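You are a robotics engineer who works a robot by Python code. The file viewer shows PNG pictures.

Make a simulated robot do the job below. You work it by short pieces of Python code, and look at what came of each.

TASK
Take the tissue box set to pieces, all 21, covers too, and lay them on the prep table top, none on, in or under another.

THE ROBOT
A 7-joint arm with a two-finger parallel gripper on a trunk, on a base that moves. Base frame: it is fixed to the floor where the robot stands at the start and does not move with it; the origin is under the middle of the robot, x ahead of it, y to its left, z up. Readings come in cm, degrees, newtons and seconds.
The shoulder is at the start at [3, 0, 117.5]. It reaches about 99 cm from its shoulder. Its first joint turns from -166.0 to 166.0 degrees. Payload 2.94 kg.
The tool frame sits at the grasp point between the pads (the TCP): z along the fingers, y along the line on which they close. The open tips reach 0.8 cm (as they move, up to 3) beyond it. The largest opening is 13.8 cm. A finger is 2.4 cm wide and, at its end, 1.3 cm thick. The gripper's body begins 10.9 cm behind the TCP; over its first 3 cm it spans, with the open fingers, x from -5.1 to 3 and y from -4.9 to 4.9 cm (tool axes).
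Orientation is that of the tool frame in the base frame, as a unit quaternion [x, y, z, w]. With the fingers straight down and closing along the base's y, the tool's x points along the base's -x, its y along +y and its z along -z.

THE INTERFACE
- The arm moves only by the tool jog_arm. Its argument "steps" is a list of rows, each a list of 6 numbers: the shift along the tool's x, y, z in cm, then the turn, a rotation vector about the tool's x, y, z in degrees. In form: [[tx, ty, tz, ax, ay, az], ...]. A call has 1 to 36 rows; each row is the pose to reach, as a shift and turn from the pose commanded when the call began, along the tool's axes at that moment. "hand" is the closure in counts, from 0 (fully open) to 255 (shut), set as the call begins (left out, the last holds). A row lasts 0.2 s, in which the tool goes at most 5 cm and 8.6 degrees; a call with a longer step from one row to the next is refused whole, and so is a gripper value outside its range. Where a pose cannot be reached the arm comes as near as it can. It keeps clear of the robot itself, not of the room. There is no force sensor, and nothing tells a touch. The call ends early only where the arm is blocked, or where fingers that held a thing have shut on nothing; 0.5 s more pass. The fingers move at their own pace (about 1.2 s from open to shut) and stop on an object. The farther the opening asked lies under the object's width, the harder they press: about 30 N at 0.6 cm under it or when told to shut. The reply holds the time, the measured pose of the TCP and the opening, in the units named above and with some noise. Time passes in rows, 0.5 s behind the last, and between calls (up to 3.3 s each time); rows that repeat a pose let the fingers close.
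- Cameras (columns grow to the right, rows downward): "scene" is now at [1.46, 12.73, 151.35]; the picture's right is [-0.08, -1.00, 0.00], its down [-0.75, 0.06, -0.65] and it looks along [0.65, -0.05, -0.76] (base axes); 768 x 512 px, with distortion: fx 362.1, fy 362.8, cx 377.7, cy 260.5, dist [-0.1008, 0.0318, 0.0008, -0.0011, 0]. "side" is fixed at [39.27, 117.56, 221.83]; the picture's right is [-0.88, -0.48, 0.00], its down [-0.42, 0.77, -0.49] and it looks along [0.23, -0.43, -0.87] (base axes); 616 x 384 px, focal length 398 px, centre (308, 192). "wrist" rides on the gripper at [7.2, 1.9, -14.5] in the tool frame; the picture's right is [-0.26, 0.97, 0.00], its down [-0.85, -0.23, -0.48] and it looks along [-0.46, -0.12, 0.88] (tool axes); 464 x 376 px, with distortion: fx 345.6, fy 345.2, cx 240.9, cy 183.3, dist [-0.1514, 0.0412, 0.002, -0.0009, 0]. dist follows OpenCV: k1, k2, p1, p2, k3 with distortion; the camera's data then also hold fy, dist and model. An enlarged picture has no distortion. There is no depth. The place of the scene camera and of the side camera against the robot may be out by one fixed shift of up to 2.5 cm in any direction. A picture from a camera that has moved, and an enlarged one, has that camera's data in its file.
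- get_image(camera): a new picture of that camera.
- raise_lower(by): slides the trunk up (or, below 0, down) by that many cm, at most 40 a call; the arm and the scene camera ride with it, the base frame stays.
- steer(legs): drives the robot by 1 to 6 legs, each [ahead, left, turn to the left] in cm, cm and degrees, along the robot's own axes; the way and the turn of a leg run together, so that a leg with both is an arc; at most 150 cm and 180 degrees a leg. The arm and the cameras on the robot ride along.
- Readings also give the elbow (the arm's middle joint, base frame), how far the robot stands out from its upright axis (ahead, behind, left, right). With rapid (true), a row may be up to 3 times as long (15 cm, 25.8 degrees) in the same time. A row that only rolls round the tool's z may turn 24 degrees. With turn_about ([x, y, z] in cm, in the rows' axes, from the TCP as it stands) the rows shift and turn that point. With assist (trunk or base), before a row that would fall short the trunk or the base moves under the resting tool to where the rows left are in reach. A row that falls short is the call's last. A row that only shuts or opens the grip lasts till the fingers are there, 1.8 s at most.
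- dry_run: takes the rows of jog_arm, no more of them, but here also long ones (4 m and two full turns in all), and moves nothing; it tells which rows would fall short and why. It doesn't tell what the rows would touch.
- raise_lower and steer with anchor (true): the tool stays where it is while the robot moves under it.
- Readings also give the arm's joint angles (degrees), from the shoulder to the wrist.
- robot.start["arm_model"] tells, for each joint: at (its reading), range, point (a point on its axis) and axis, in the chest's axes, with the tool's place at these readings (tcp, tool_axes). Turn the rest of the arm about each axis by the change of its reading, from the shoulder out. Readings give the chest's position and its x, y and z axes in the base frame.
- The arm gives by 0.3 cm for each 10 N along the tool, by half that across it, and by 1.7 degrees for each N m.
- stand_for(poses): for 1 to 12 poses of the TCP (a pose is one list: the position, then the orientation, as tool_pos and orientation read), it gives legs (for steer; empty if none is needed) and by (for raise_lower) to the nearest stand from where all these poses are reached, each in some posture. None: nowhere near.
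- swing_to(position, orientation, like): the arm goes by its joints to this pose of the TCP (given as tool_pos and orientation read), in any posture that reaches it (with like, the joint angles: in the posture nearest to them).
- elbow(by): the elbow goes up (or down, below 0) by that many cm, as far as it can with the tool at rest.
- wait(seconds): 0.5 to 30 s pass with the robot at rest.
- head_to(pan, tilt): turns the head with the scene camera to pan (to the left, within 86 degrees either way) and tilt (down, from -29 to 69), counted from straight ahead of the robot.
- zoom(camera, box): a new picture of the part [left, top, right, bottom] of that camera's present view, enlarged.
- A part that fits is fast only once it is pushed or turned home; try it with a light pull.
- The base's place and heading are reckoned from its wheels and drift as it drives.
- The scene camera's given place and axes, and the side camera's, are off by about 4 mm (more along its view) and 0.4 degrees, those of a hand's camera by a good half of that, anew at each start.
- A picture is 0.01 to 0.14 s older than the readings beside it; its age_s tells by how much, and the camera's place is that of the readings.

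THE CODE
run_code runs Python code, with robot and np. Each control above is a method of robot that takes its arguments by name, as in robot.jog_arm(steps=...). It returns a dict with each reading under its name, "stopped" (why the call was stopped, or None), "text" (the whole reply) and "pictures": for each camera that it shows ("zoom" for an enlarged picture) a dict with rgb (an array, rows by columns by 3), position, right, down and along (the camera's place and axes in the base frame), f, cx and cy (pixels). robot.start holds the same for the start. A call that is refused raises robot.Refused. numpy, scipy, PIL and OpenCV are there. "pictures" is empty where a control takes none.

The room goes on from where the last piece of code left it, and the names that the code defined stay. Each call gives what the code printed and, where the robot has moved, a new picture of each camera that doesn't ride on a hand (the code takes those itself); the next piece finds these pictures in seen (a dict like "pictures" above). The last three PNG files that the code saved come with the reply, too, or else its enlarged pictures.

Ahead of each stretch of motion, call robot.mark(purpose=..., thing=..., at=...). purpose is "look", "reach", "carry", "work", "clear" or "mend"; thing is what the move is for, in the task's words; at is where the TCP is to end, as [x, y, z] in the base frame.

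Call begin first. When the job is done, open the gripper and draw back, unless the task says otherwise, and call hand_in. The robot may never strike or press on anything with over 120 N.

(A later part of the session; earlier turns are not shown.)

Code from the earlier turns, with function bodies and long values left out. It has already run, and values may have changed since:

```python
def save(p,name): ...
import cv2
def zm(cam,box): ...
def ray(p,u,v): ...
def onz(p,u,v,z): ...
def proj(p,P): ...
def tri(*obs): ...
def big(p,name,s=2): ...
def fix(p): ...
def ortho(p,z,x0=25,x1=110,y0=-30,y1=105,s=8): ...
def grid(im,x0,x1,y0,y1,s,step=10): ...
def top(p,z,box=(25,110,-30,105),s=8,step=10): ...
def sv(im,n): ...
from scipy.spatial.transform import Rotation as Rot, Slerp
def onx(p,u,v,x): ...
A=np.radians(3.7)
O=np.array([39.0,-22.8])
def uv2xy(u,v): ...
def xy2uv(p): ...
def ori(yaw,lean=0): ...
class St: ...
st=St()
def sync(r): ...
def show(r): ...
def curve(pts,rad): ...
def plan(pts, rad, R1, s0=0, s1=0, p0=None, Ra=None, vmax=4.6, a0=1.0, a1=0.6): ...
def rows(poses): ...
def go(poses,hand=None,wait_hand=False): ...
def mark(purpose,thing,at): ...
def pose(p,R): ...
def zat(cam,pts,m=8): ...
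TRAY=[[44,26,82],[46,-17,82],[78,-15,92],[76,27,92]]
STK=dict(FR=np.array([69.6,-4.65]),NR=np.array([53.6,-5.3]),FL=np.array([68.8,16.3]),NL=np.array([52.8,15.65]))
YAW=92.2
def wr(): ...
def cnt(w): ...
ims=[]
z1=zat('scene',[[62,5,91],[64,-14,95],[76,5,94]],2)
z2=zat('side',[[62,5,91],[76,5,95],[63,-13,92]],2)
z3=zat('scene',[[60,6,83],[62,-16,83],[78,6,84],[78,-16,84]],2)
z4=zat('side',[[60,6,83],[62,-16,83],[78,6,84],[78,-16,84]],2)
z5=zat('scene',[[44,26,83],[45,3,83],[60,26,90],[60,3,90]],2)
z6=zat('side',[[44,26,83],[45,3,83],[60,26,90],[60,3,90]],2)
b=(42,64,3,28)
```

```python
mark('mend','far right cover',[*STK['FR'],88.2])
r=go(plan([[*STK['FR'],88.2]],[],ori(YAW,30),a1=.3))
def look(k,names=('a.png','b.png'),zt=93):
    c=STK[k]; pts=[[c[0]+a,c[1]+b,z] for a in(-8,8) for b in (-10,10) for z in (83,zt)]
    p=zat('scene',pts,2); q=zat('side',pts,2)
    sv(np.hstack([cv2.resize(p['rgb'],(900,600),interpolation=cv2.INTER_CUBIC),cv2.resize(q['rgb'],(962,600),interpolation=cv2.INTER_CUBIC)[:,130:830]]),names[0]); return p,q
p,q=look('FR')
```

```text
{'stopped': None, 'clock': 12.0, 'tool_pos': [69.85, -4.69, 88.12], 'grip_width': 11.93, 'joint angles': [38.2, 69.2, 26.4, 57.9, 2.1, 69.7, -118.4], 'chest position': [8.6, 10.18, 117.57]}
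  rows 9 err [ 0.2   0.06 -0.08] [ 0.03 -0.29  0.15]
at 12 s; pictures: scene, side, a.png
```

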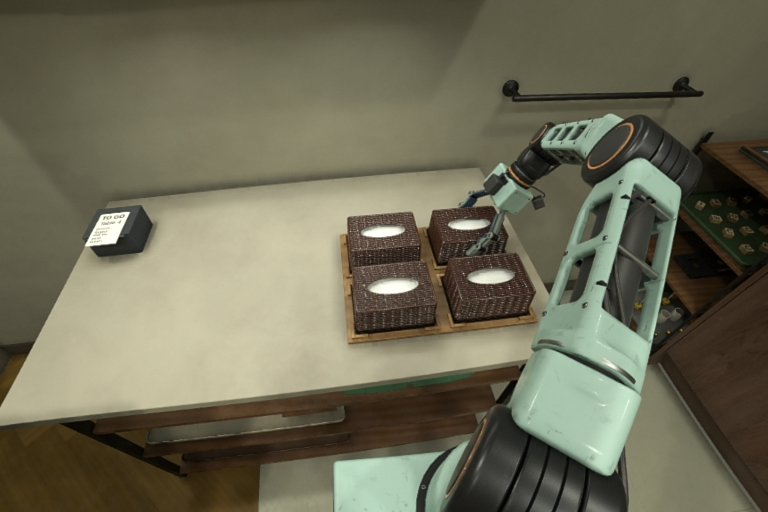

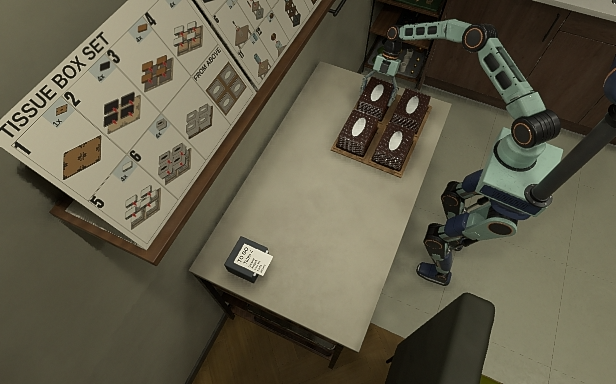

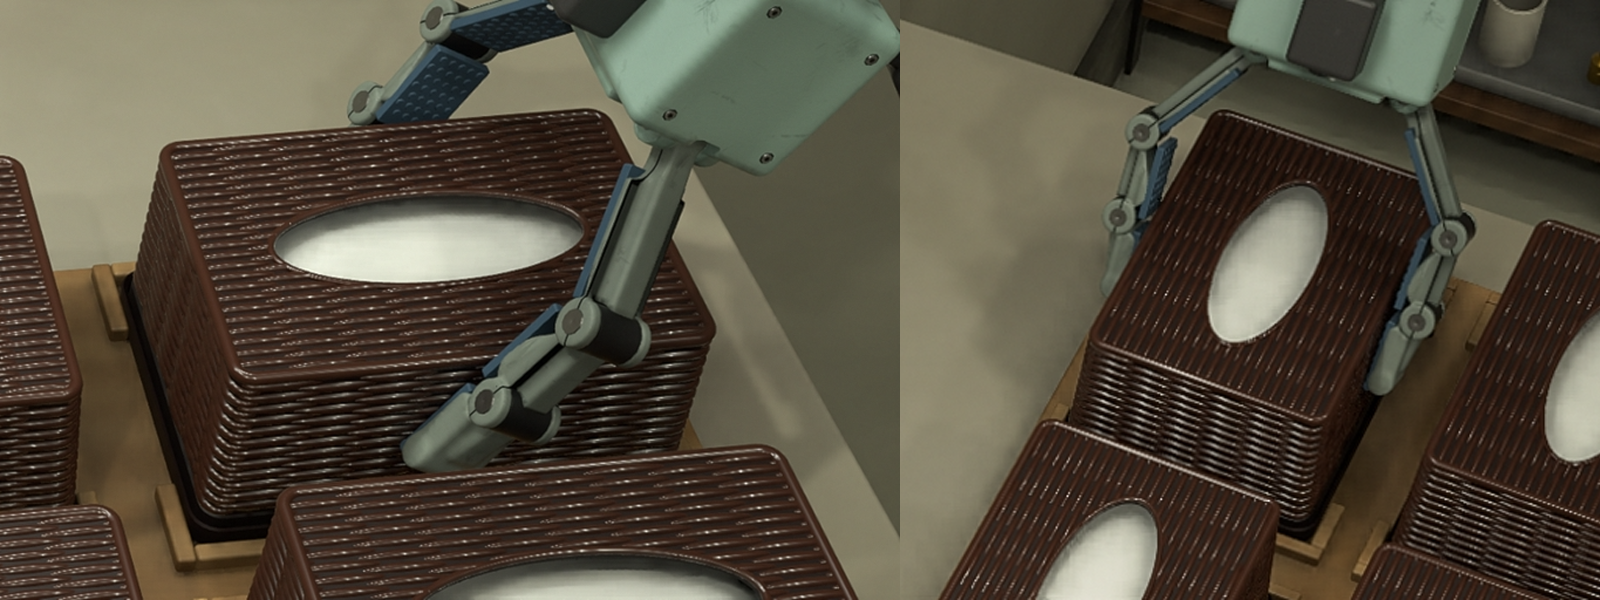

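```python
mark('work','far right cover',[*STK['FR'],89.0])
c=STK['FR']
P=[(np.array([*c,88.2+dz]),ori(YAW+a,30)) for a,dz in [(1.5,0),(3,0),(4.2,0.05),(4.8,.2),(5.3,.4),(5.8,.6),(6.2,.8)]]
r=go(P)
p,q=look('FR')
zs=zat('scene',TRAY); save(zs,'b.png'); big(wr(),'c.png')
```

```text
{'stopped': None, 'clock': 13.9, 'tool_pos': [69.62, -4.75, 89.1], 'grip_width': 11.93, 'joint angles': [36.5, 70.6, 26.5, 52.8, 0.1, 75.6, -121.8], 'chest position': [8.61, 10.18, 117.58]}
  rows 7 err [-0.03  0.    0.1 ] [-0.18  0.14  0.12]
at 14 s; pictures: scene, side, a.png, b.png, c.png
```

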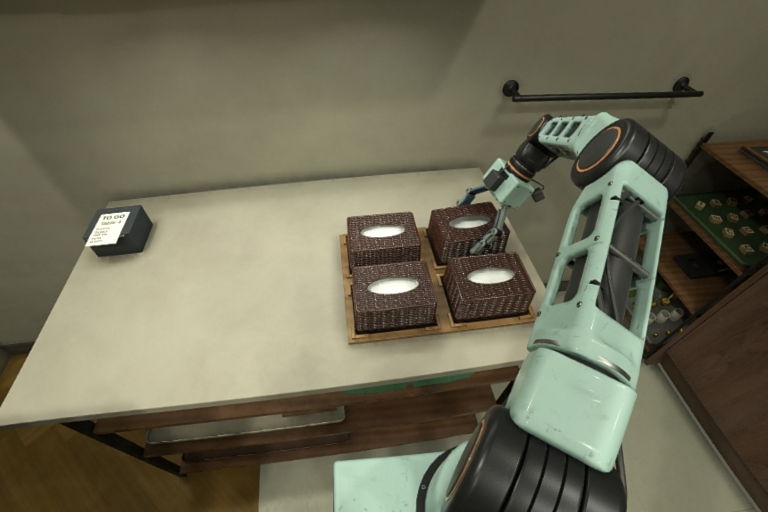

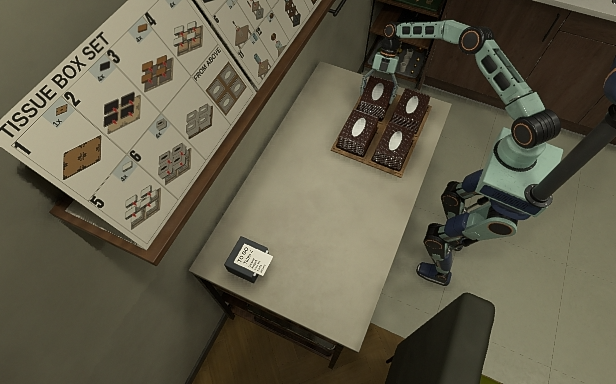

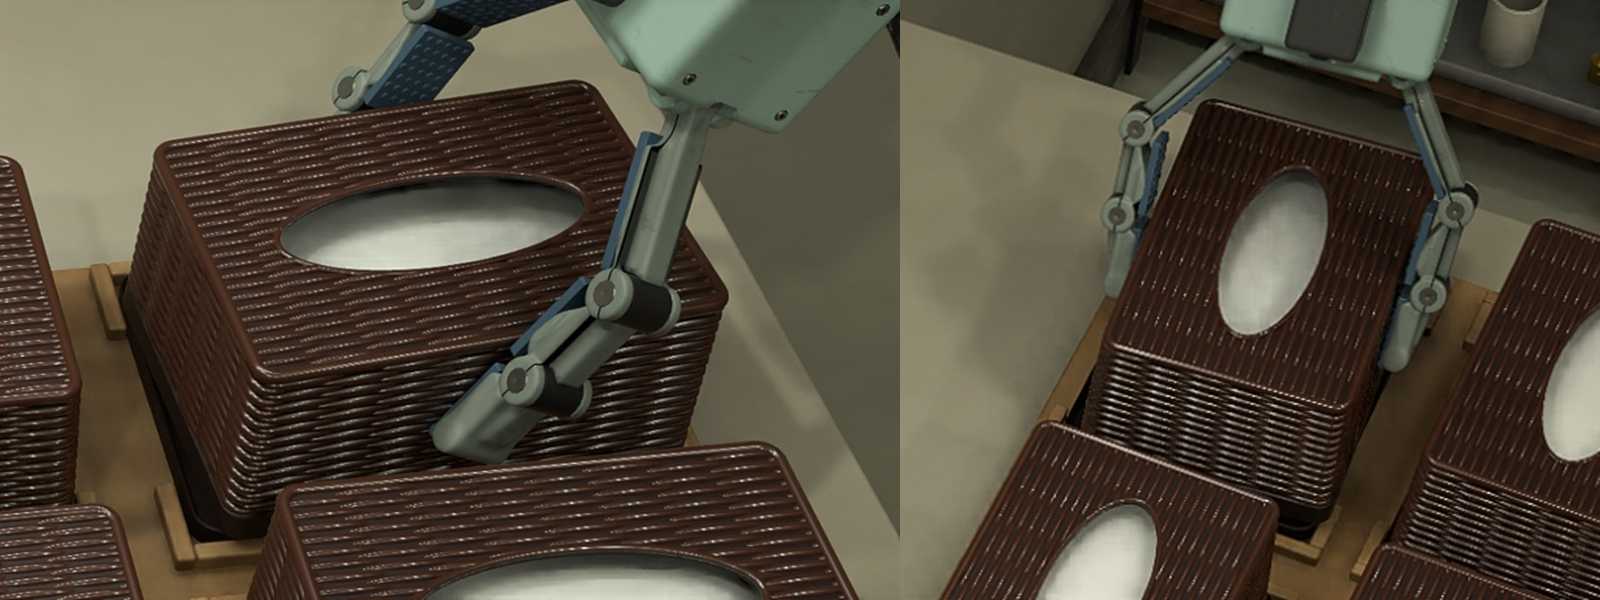

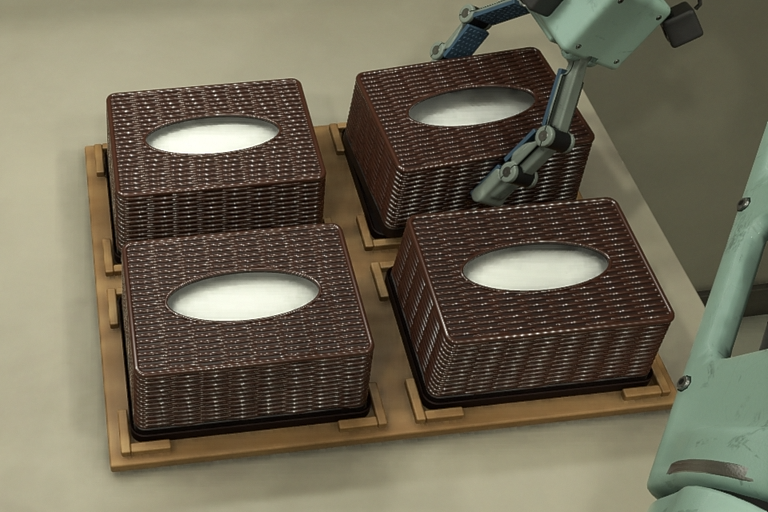

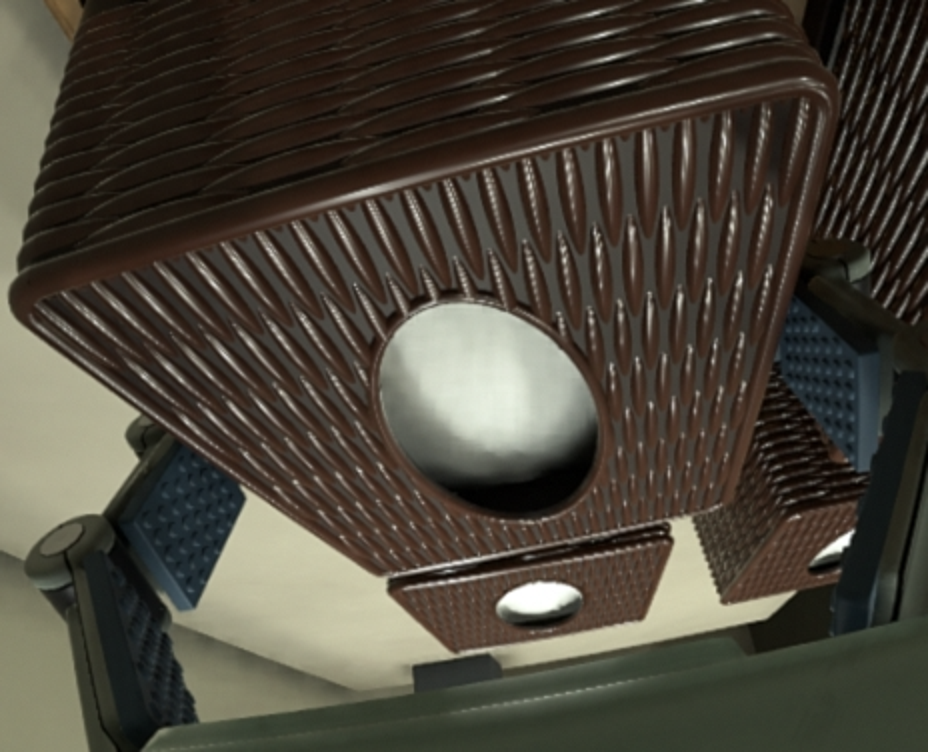

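```python
def chk(P):
    t=robot.dry_run(steps=rows(P))['text']
    if 'every row is in reach' not in t: raise RuntimeError(t)
def carry_cover(k,dst,lean,zp,yawp=3.7,zg=88.2,tw=6.2):
    c=STK[k]; d=uv2xy(*dst)
    P=plan([[*c,zg+11],[*d,zg+11],[*d,zp]],[(4,5),(9,7)],ori(yawp,lean),7.2,4,Ra=ori(YAW,lean),a0=.6,a1=.45)
    out=[]
    for i,(p,R) in enumerate(P):
        f=max(0,1-(p[2]-st.p[2])/2.0) if i<6 else 0
        out.append((p,Rot.from_euler('z',tw*f,degrees=True)*R))
    return out
P=carry_cover('FR',(51,10),30,86.9); chk(P)
mark('carry','far right cover',P[-1][0])
go(P)
p,q=look('FR'); big(wr(),'c.png')
d=uv2xy(51,10); pts=[[d[0]+a,d[1]+b,z] for a in(-10,10) for b in (-8,8) for z in (82,92)]
sv(np.hstack([zat('scene',pts,2)['rgb'],cv2.resize(zat('side',pts,2)['rgb'],(821,512))]),'b.png')
```

```text
{'stopped': None, 'clock': 18.3, 'tool_pos': [89.35, -9.58, 86.82], 'grip_width': 11.93, 'joint angles': [19.5, 72.8, 4.2, 47.2, 13.5, 32.9, -32.5], 'chest position': [8.61, 10.18, 117.56]}
  rows 21 err [ 0.1  -0.05 -0.08] [ 0.08 -0.04  0.  ]
at 18 s; pictures: scene, side, a.png, c.png, b.png
```

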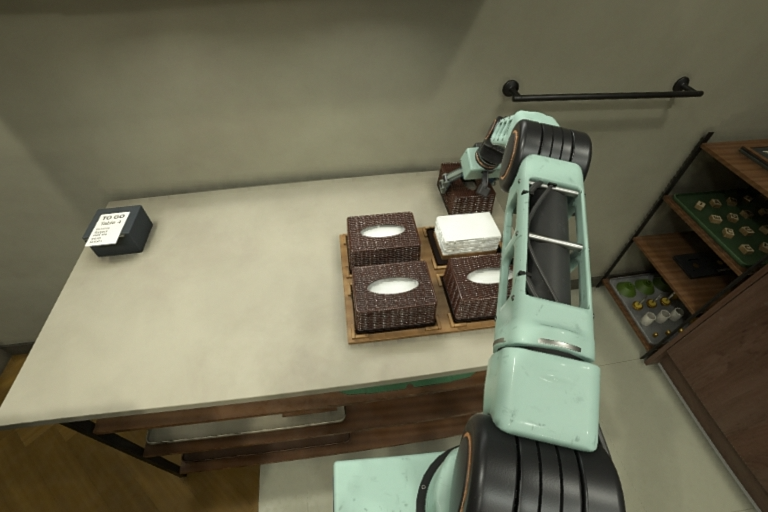

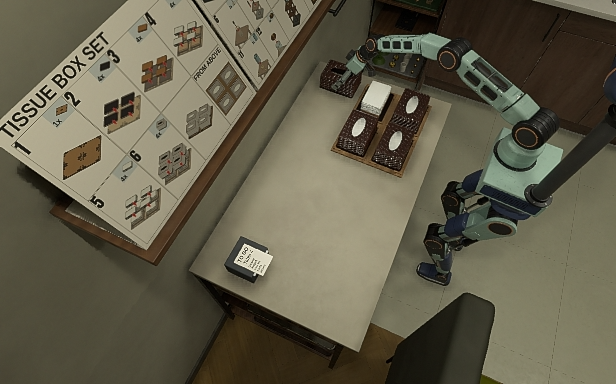

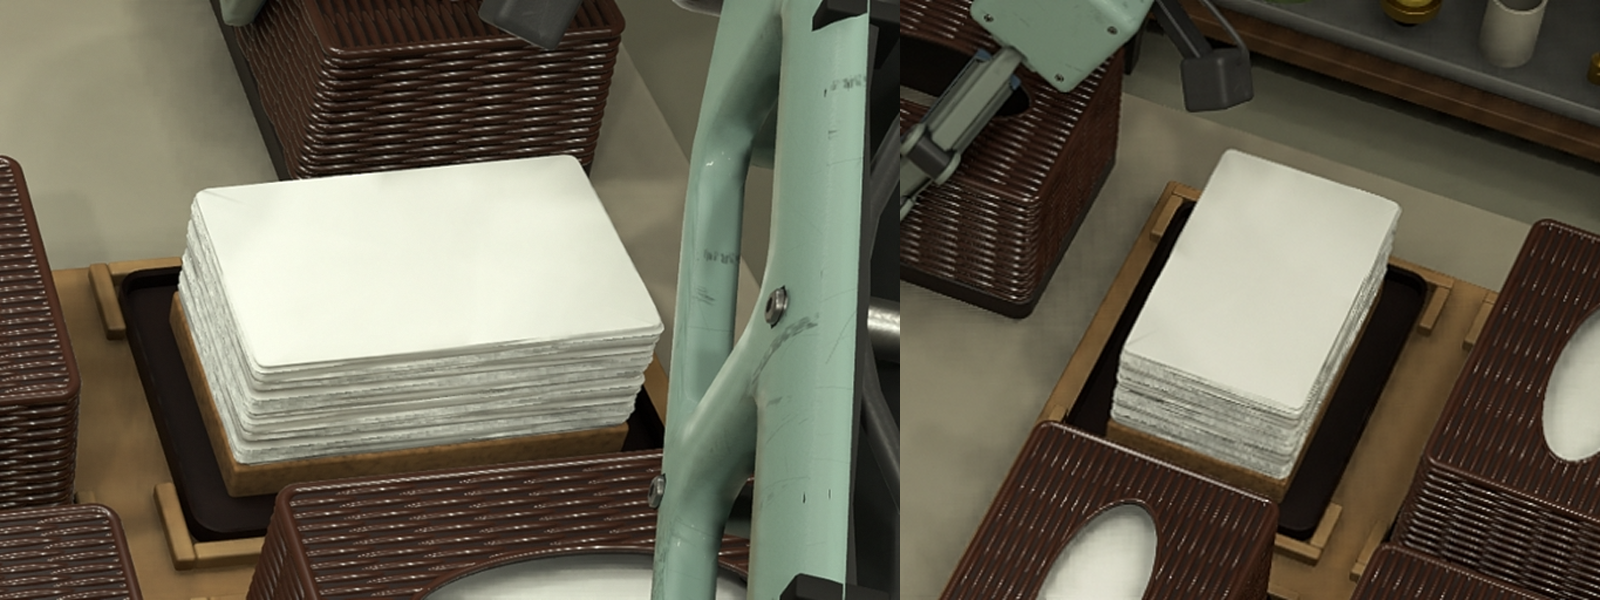

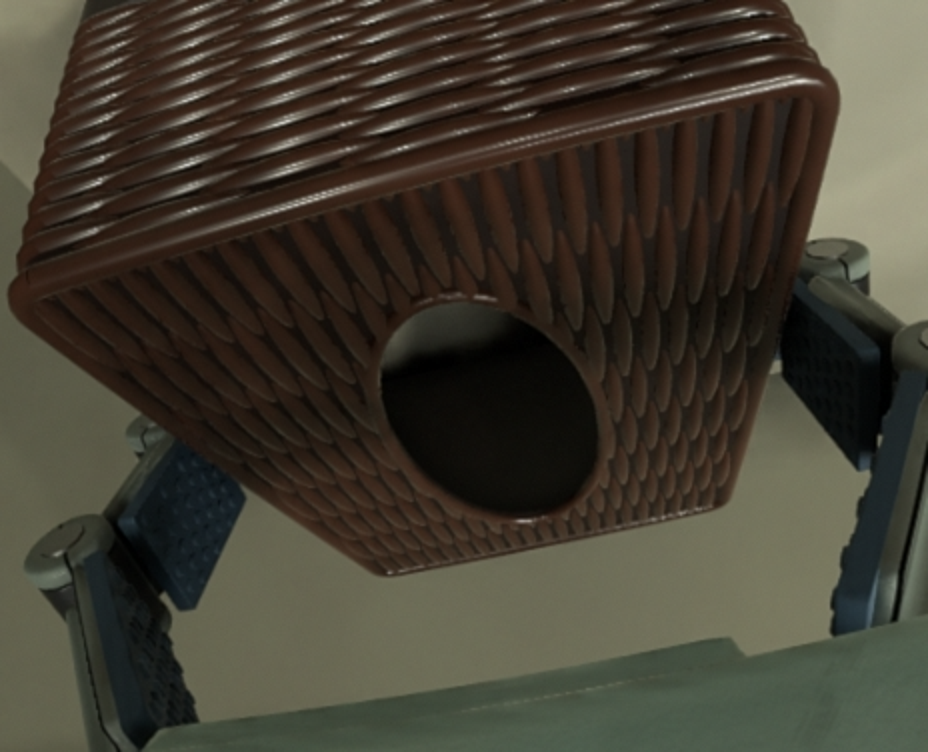

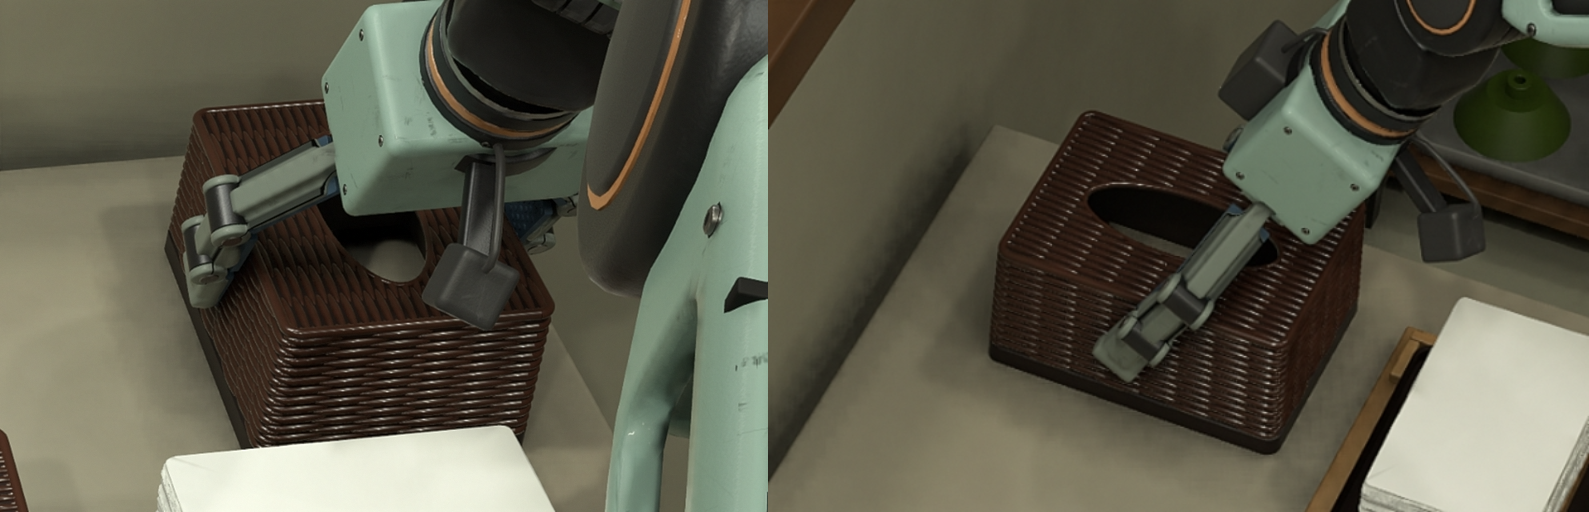

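```python
def lk(p,q,a,b): return tri((p,a[0]*768/900,a[1]*512/600),(q,(b[0]-900+130)*616/962,b[1]*384/600))
for n,a,b in [('NL',(256,367),(1297,411)),('NR',(663,327),(1401,205)),('FR',(577,154),(1227,148)),('FL',(194,191),(1121,346)),('blockNL',(235,464),(1284,481)),('blockFL',(172,296),(1108,422)),('dishNL',(199,528),(1308,528))]:
    print(n,lk(p,q,a,b))
b=(60,80,-15,6)
sv(np.hstack([top(p,89.3,b,36,1),top(q,89.3,b,36,1)]),'a.png')
# front elevation of the near face
def elev(p,P0,e,s0,s1,z0,z1,s=60):
    a=s0+(np.arange(int((s1-s0)*s))+.5)/s; z=z1-(np.arange(int((z1-z0)*s))+.5)/s
    Z,Aa=np.meshgrid(z,a,indexing='ij')
    P=np.stack([P0[0]+Aa.ravel()*e[0],P0[1]+Aa.ravel()*e[1],Z.ravel()],1); uv=proj(p,P)
    im=cv2.remap(p['rgb'],uv[:,0].reshape(Z.shape).astype('f4'),uv[:,1].reshape(Z.shape).astype('f4'),cv2.INTER_CUBIC)
    return grid(im,z0,z1,-s1,-s0,s,1)
pz=zat('scene',[[64,4,83],[66,-13,90]],1)
e=np.array([np.sin(np.radians(2.5)),-np.cos(np.radians(2.5))])
sv(elev(pz,[65.55,-4.9],e,-10,10,82,91),'b.png')
```

```text
NL (array([64.93,  2.11, 90.1 ]), [0.03, 0.03])
NR (array([ 65.61, -11.57,  90.15]), [0.03, 0.03])
FR (array([ 74.21, -11.16,  90.07]), [0.08, 0.08])
FL (array([73.41,  2.52, 90.17]), [0.03, 0.03])
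blockNL (array([64.75,  2.22, 85.56]), [0.05, 0.05])
blockFL (array([73.34,  2.69, 85.2 ]), [0.05, 0.05])
dishNL (array([62.79,  3.68, 84.78]), [0.04, 0.04])
at 18 s; pictures: a.png, b.png
```

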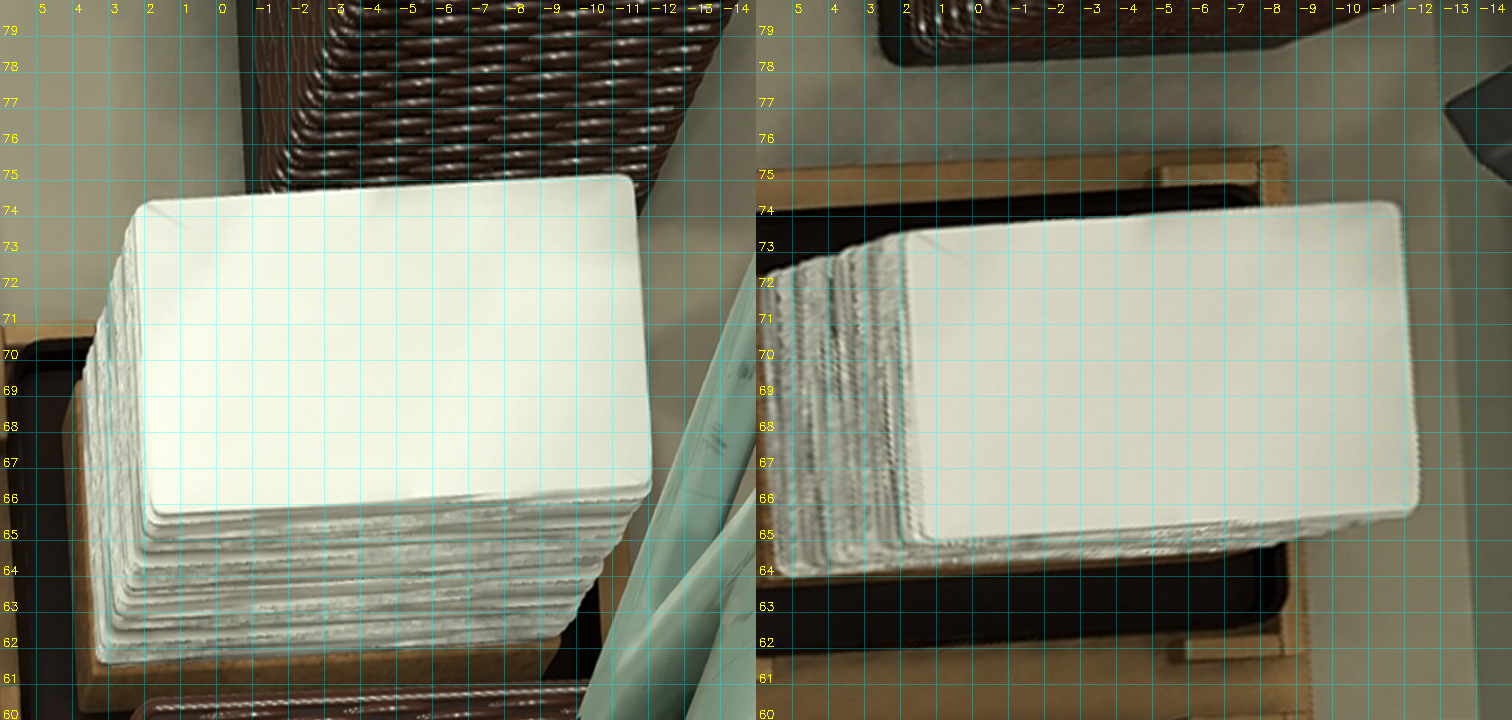

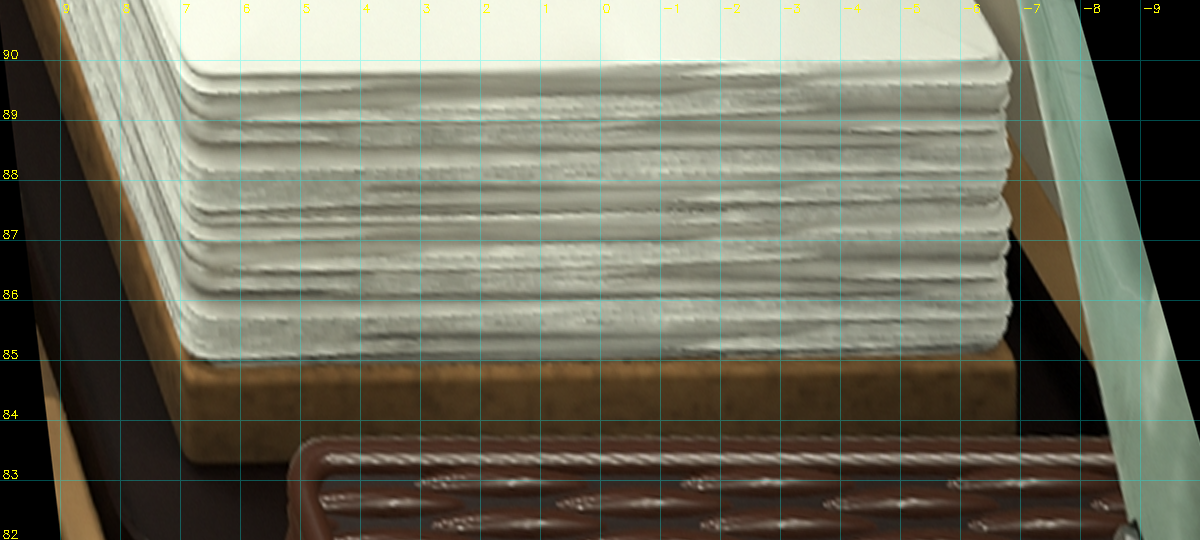

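```python
def topuv(p,z,box,s,step=5):
    q=dict(p); Rz=Rot.from_euler('z',-A)
    q['position']=Rz.apply(np.array(p['position'])-[*O,0])
    for k in('right','down','along'): q[k]=Rz.apply(np.array(p[k]))
    return top(q,z,box,s,step)
def P3(u,v,z=82): return [*uv2xy(u,v),z]
pts=[P3(30,90),P3(66,90),P3(30,118),P3(66,118),P3(45,112,92)]
a=zat('scene',pts,2); b_=zat('side',pts,2)
box=(28,68,85,120)
sv(np.hstack([topuv(a,82,box,20),topuv(b_,82,box,20)]),'a.png')
box=(-5,70,-5,122)
a=fix(robot.get_image(camera='scene')['pictures']['scene']); b_=fix(zm('side',[150,50,470,360]))
sv(topuv(a,82,box,11),'b.png'); sv(topuv(b_,82,box,11),'c.png')
```

```text
at 18 s; pictures: a.png, b.png, c.png
```

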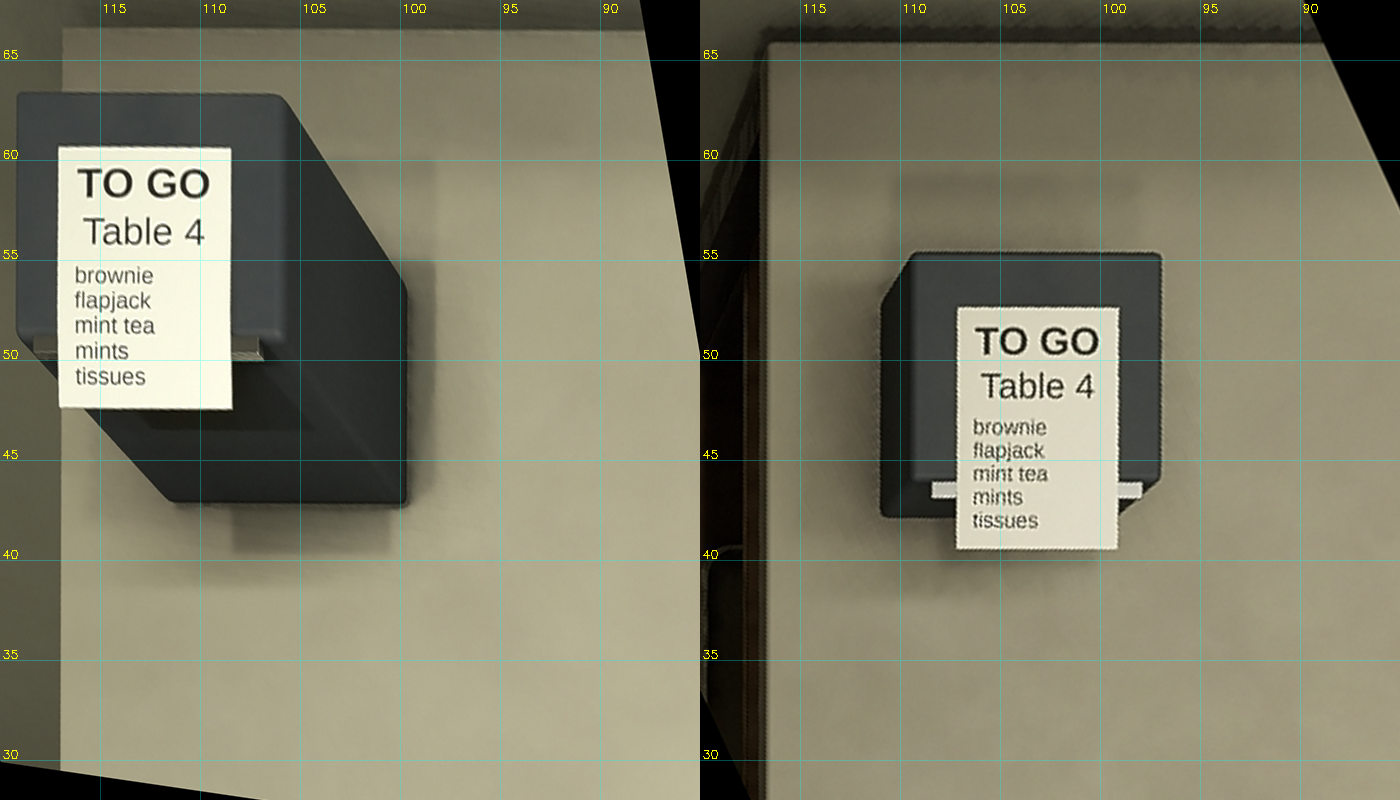

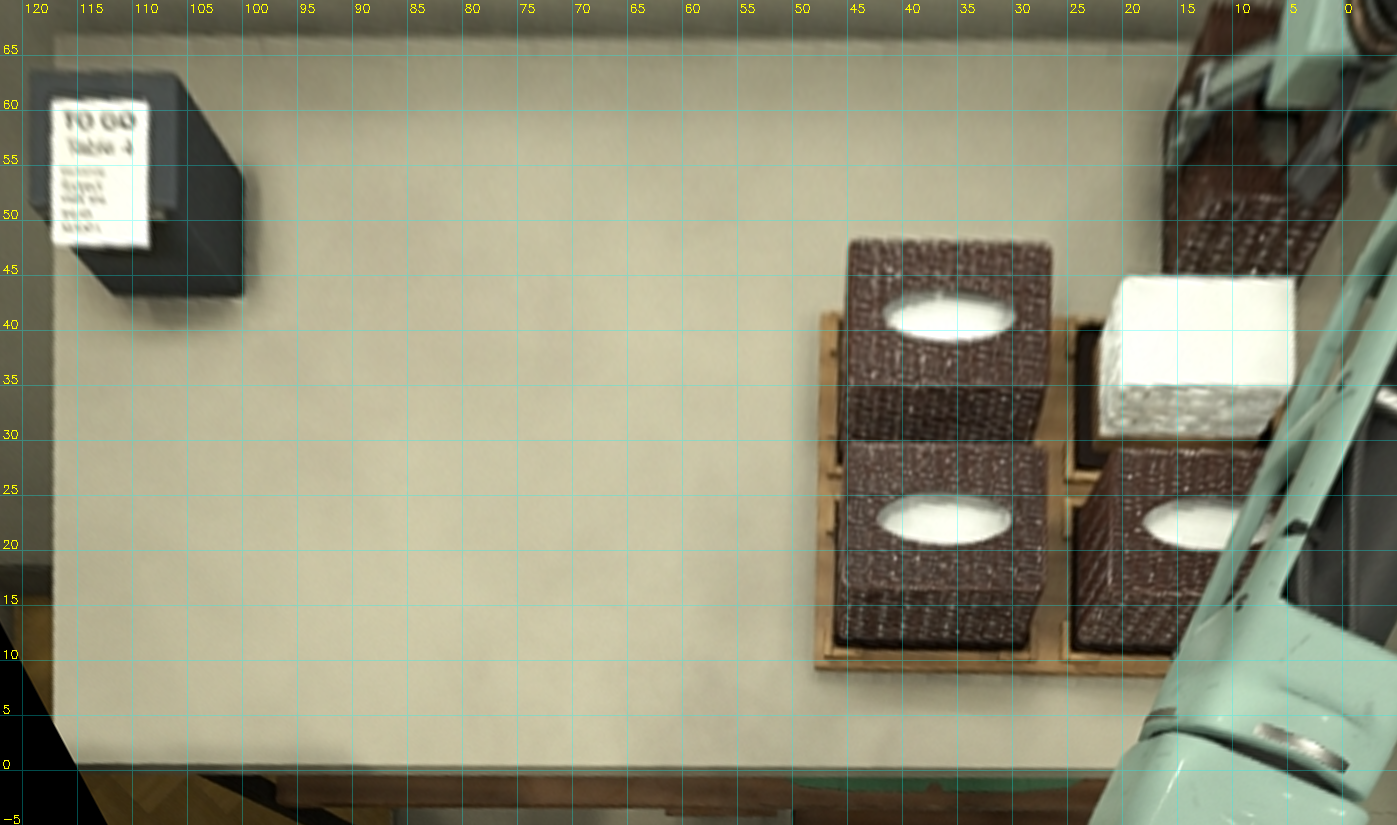

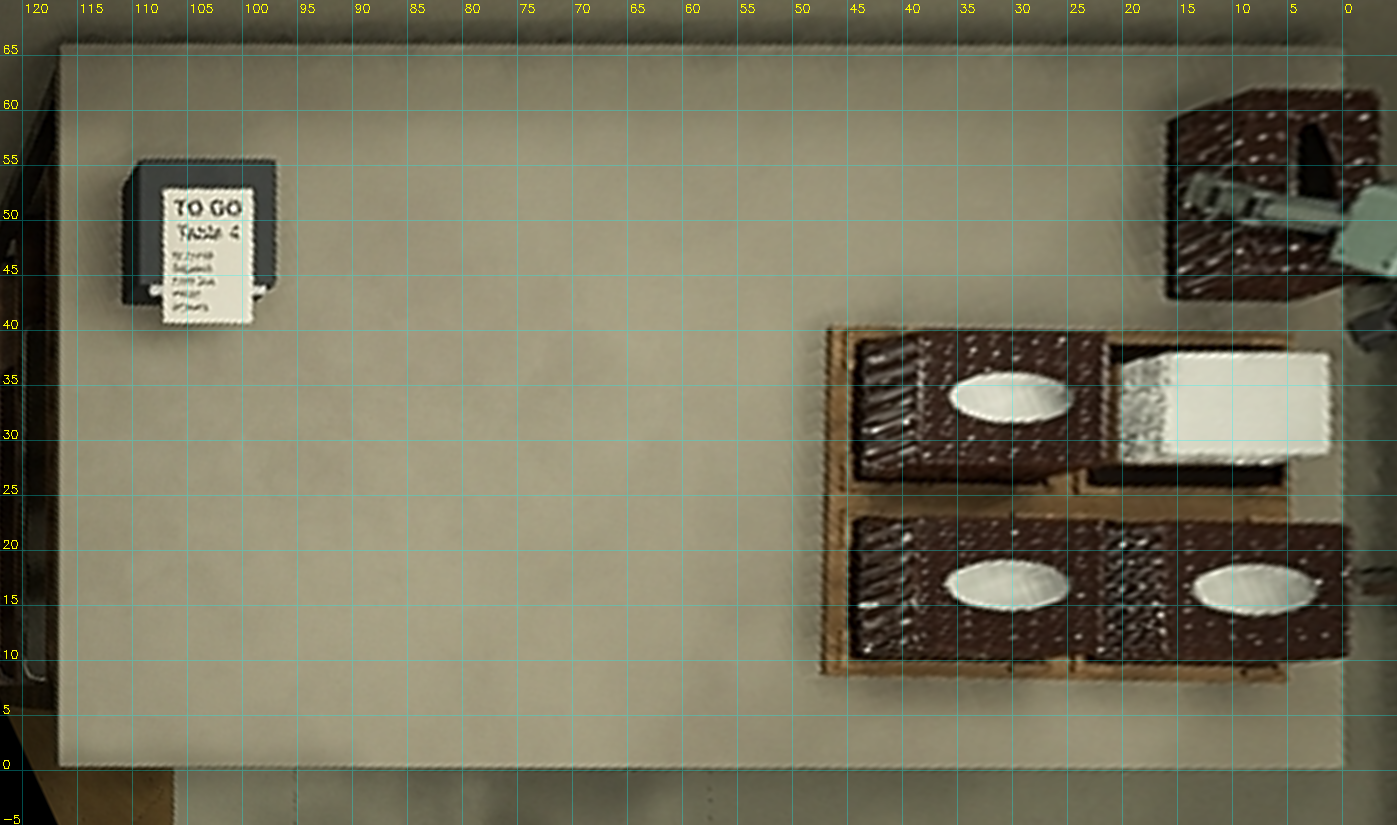

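```python
d=uv2xy(51,10); pts=[[d[0]+a,d[1]+b,z] for a in(-10,10) for b in (-8,8) for z in (82,92)]
before=zat('side',pts,2)
def clear(thing,w,dz):
    t=st.p+[0,0,dz]; mark('clear',thing,t)
    return go(plan([t],[],st.R,a0=1.2,a1=1.6),hand=cnt(w),wait_hand=True)
clear('far right cover',13.0,7)
after=zat('side',pts,2)
def shift(a,b,box):
    l,t,r,bt=box; A_=cv2.cvtColor(a['rgb'],cv2.COLOR_RGB2GRAY); B=cv2.cvtColor(b['rgb'],cv2.COLOR_RGB2GRAY)
    m=cv2.matchTemplate(B[t-12:bt+12,l-12:r+12],A_[t:bt,l:r],cv2.TM_CCOEFF_NORMED); _,v,_,loc=cv2.minMaxLoc(m); return np.array(loc)-12,v
print(shift(before,after,(340,270,420,350)), proj(before,[[*d,82],[*d,83]]))
zs=zat('scene',TRAY); zd=zat('side',TRAY)
b=(40,82,-20,30)
sv(np.hstack([top(zs,91,b,16,5),top(zd,91,b,16,5)]),'b.png')
sv(np.hstack([before['rgb'],after['rgb']]),'a.png')
```

```text
{'stopped': None, 'clock': 20.2, 'tool_pos': [89.21, -9.37, 93.99], 'grip_width': 13.02, 'joint angles': [19.1, 65.6, 3.5, 49.7, 12.9, 37.4, -30.5], 'chest position': [8.58, 10.18, 117.56]}
  rows 6 err [-0.04  0.16  0.09] [-0.03 -0.05 -0.03]
(array([1, 2]), 0.9577977061271667) [[300.13 244.69]
 [301.11 234.45]]
at 20 s; pictures: scene, side, b.png, a.png
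```

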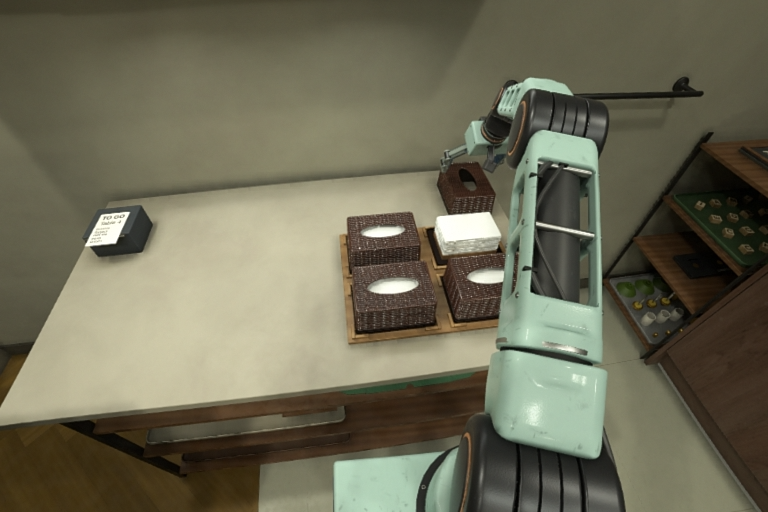

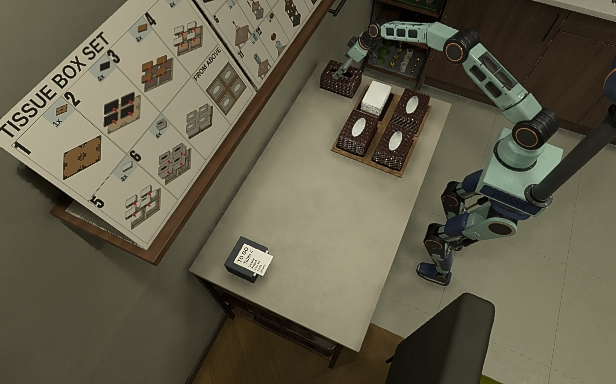

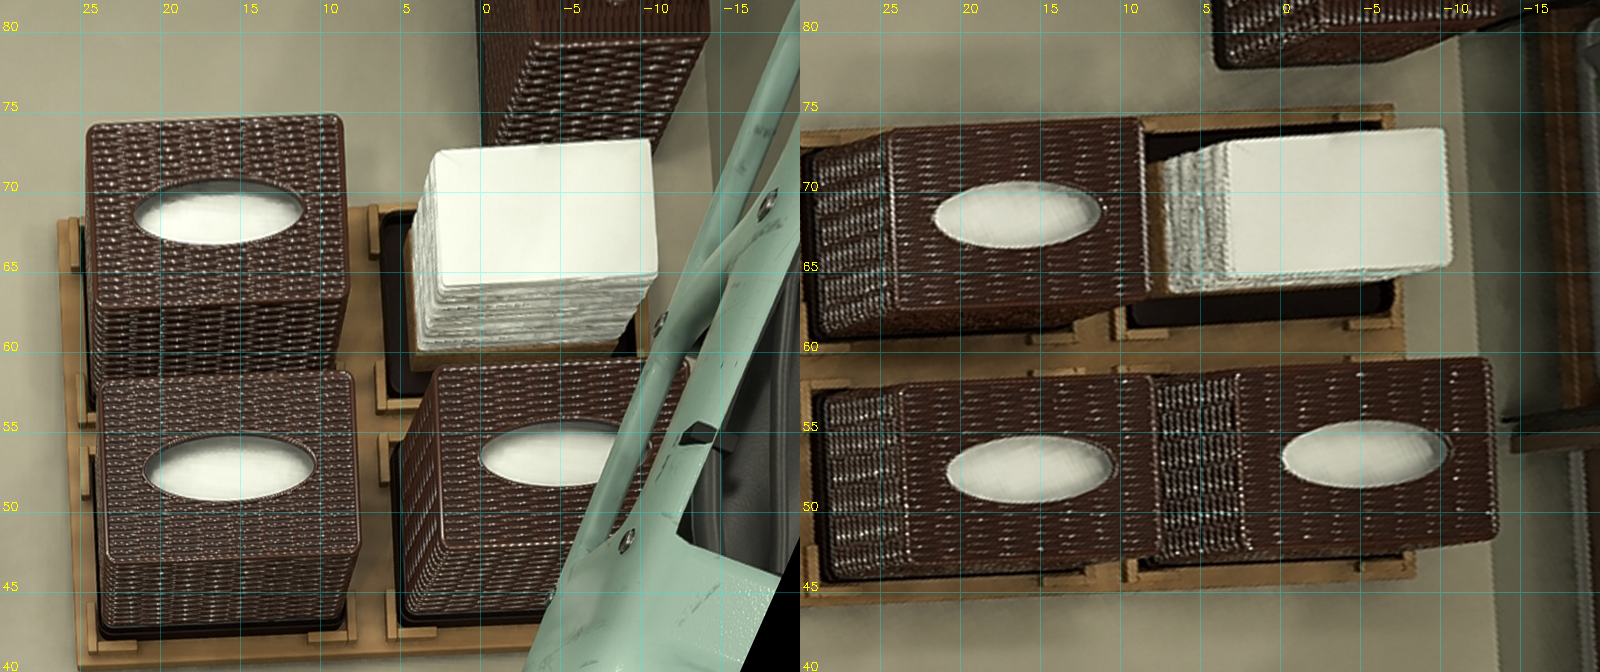

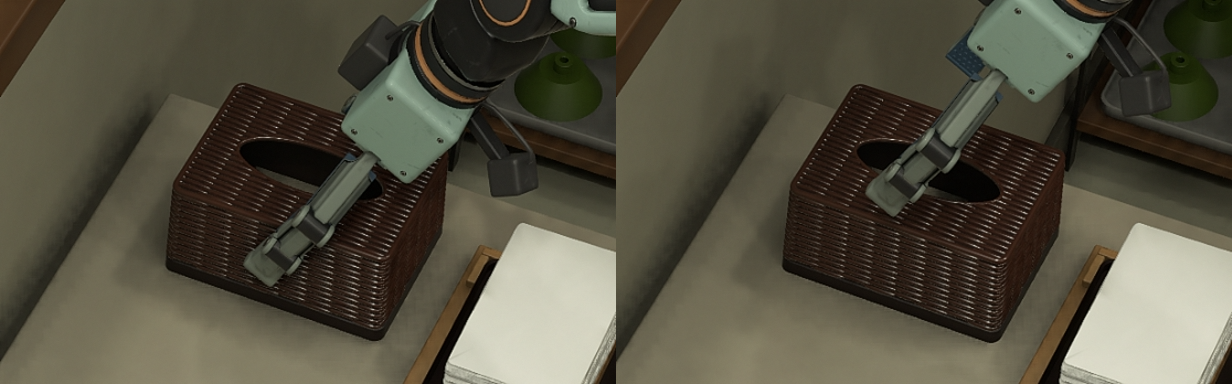

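```python
NAME=dict(FR='far right',NR='near right',FL='far left',NL='near left')
STK['NR']=STK['NR']+[0.08,-0.03]
def reach_cover(k,lean):
    c=STK[k]; mark('reach',NAME[k]+' cover',[*c,88.2])
    P=plan([[*c,99],[*c,88.2]],[(9,6)],ori(YAW,lean),0,5); chk(P)
    go(P,hand=0)
def twist_cover(k,lean):
    c=STK[k]; mark('work',NAME[k]+' cover',[*c,89.0])
    P=[(np.array([*c,88.2+dz]),ori(YAW+a,lean)) for a,dz in [(0.3,0),(1.5,0),(3,0),(4.2,0.05),(4.8,.2),(5.3,.4),(5.8,.6),(6.2,.8)]]
    go(P,hand=cnt(10),wait_hand=True)
reach_cover('NR',30)
w1=wr(); p,q=look('NR')
sv(top(w1,90.7,(42,64,-16,8),30,1),'b.png')
```

```text
{'stopped': None, 'clock': 24.3, 'tool_pos': [53.58, -5.29, 88.22], 'grip_width': 13.79, 'joint angles': [59.5, 54.7, 34.7, 97.6, -4.4, 51.8, -122.1], 'chest position': [8.59, 10.18, 117.58]}
  rows 18 err [-0.15  0.14  0.02] [ 0.08 -0.19  0.1 ]
at 24 s; pictures: scene, side, a.png, b.png
```

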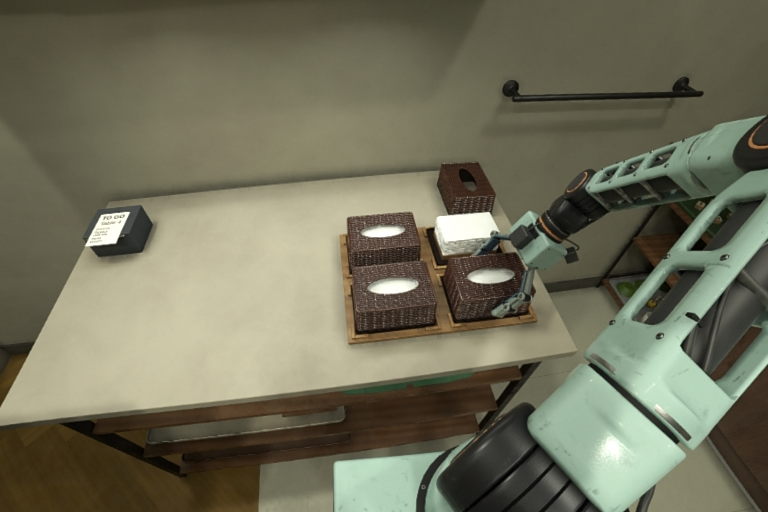

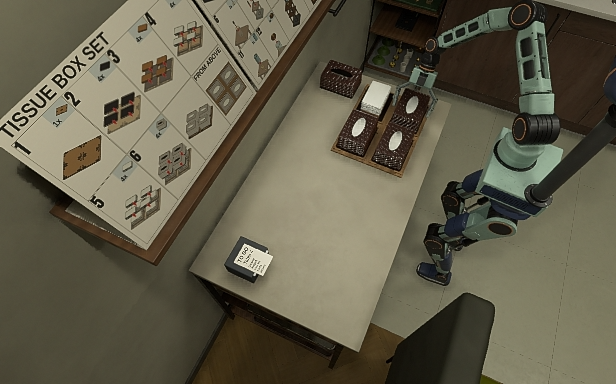

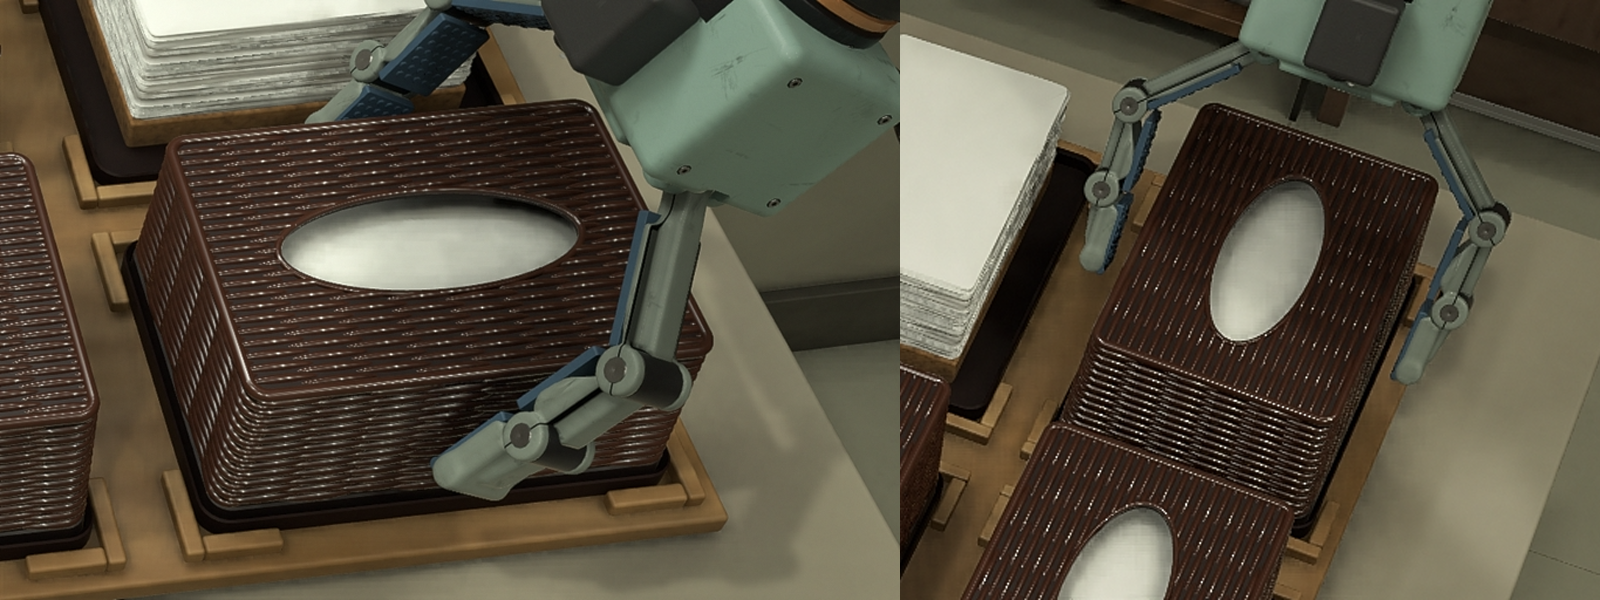

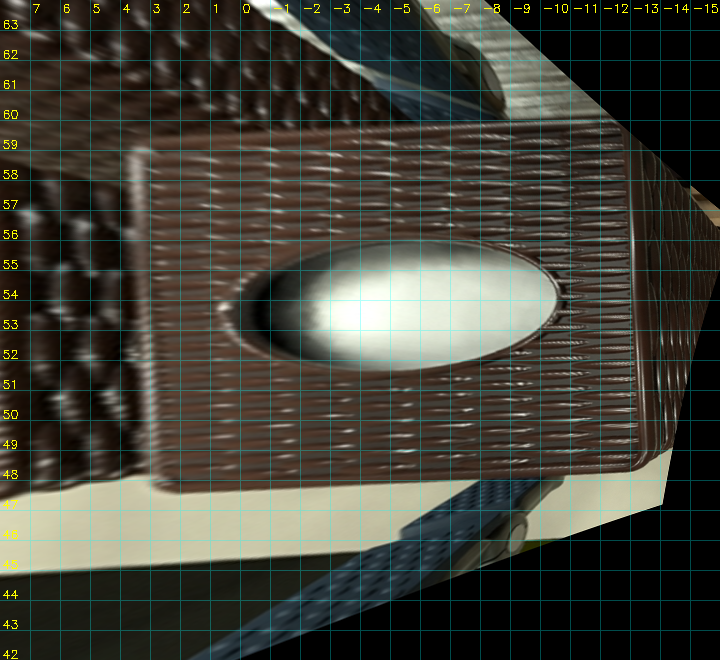

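```python
twist_cover('NR',30)
p,q=look('NR')
```

```text
{'stopped': None, 'clock': 27.0, 'tool_pos': [53.84, -5.36, 88.79], 'grip_width': 11.92, 'joint angles': [58.9, 54.8, 35.1, 95.8, -5.4, 54.7, -123.6], 'chest position': [8.5, 10.18, 117.58]}
  rows 9 err [ 0.11  0.07 -0.21] [ 0.21 -0.12 -2.9 ]
at 27 s; pictures: scene, side, a.png
```

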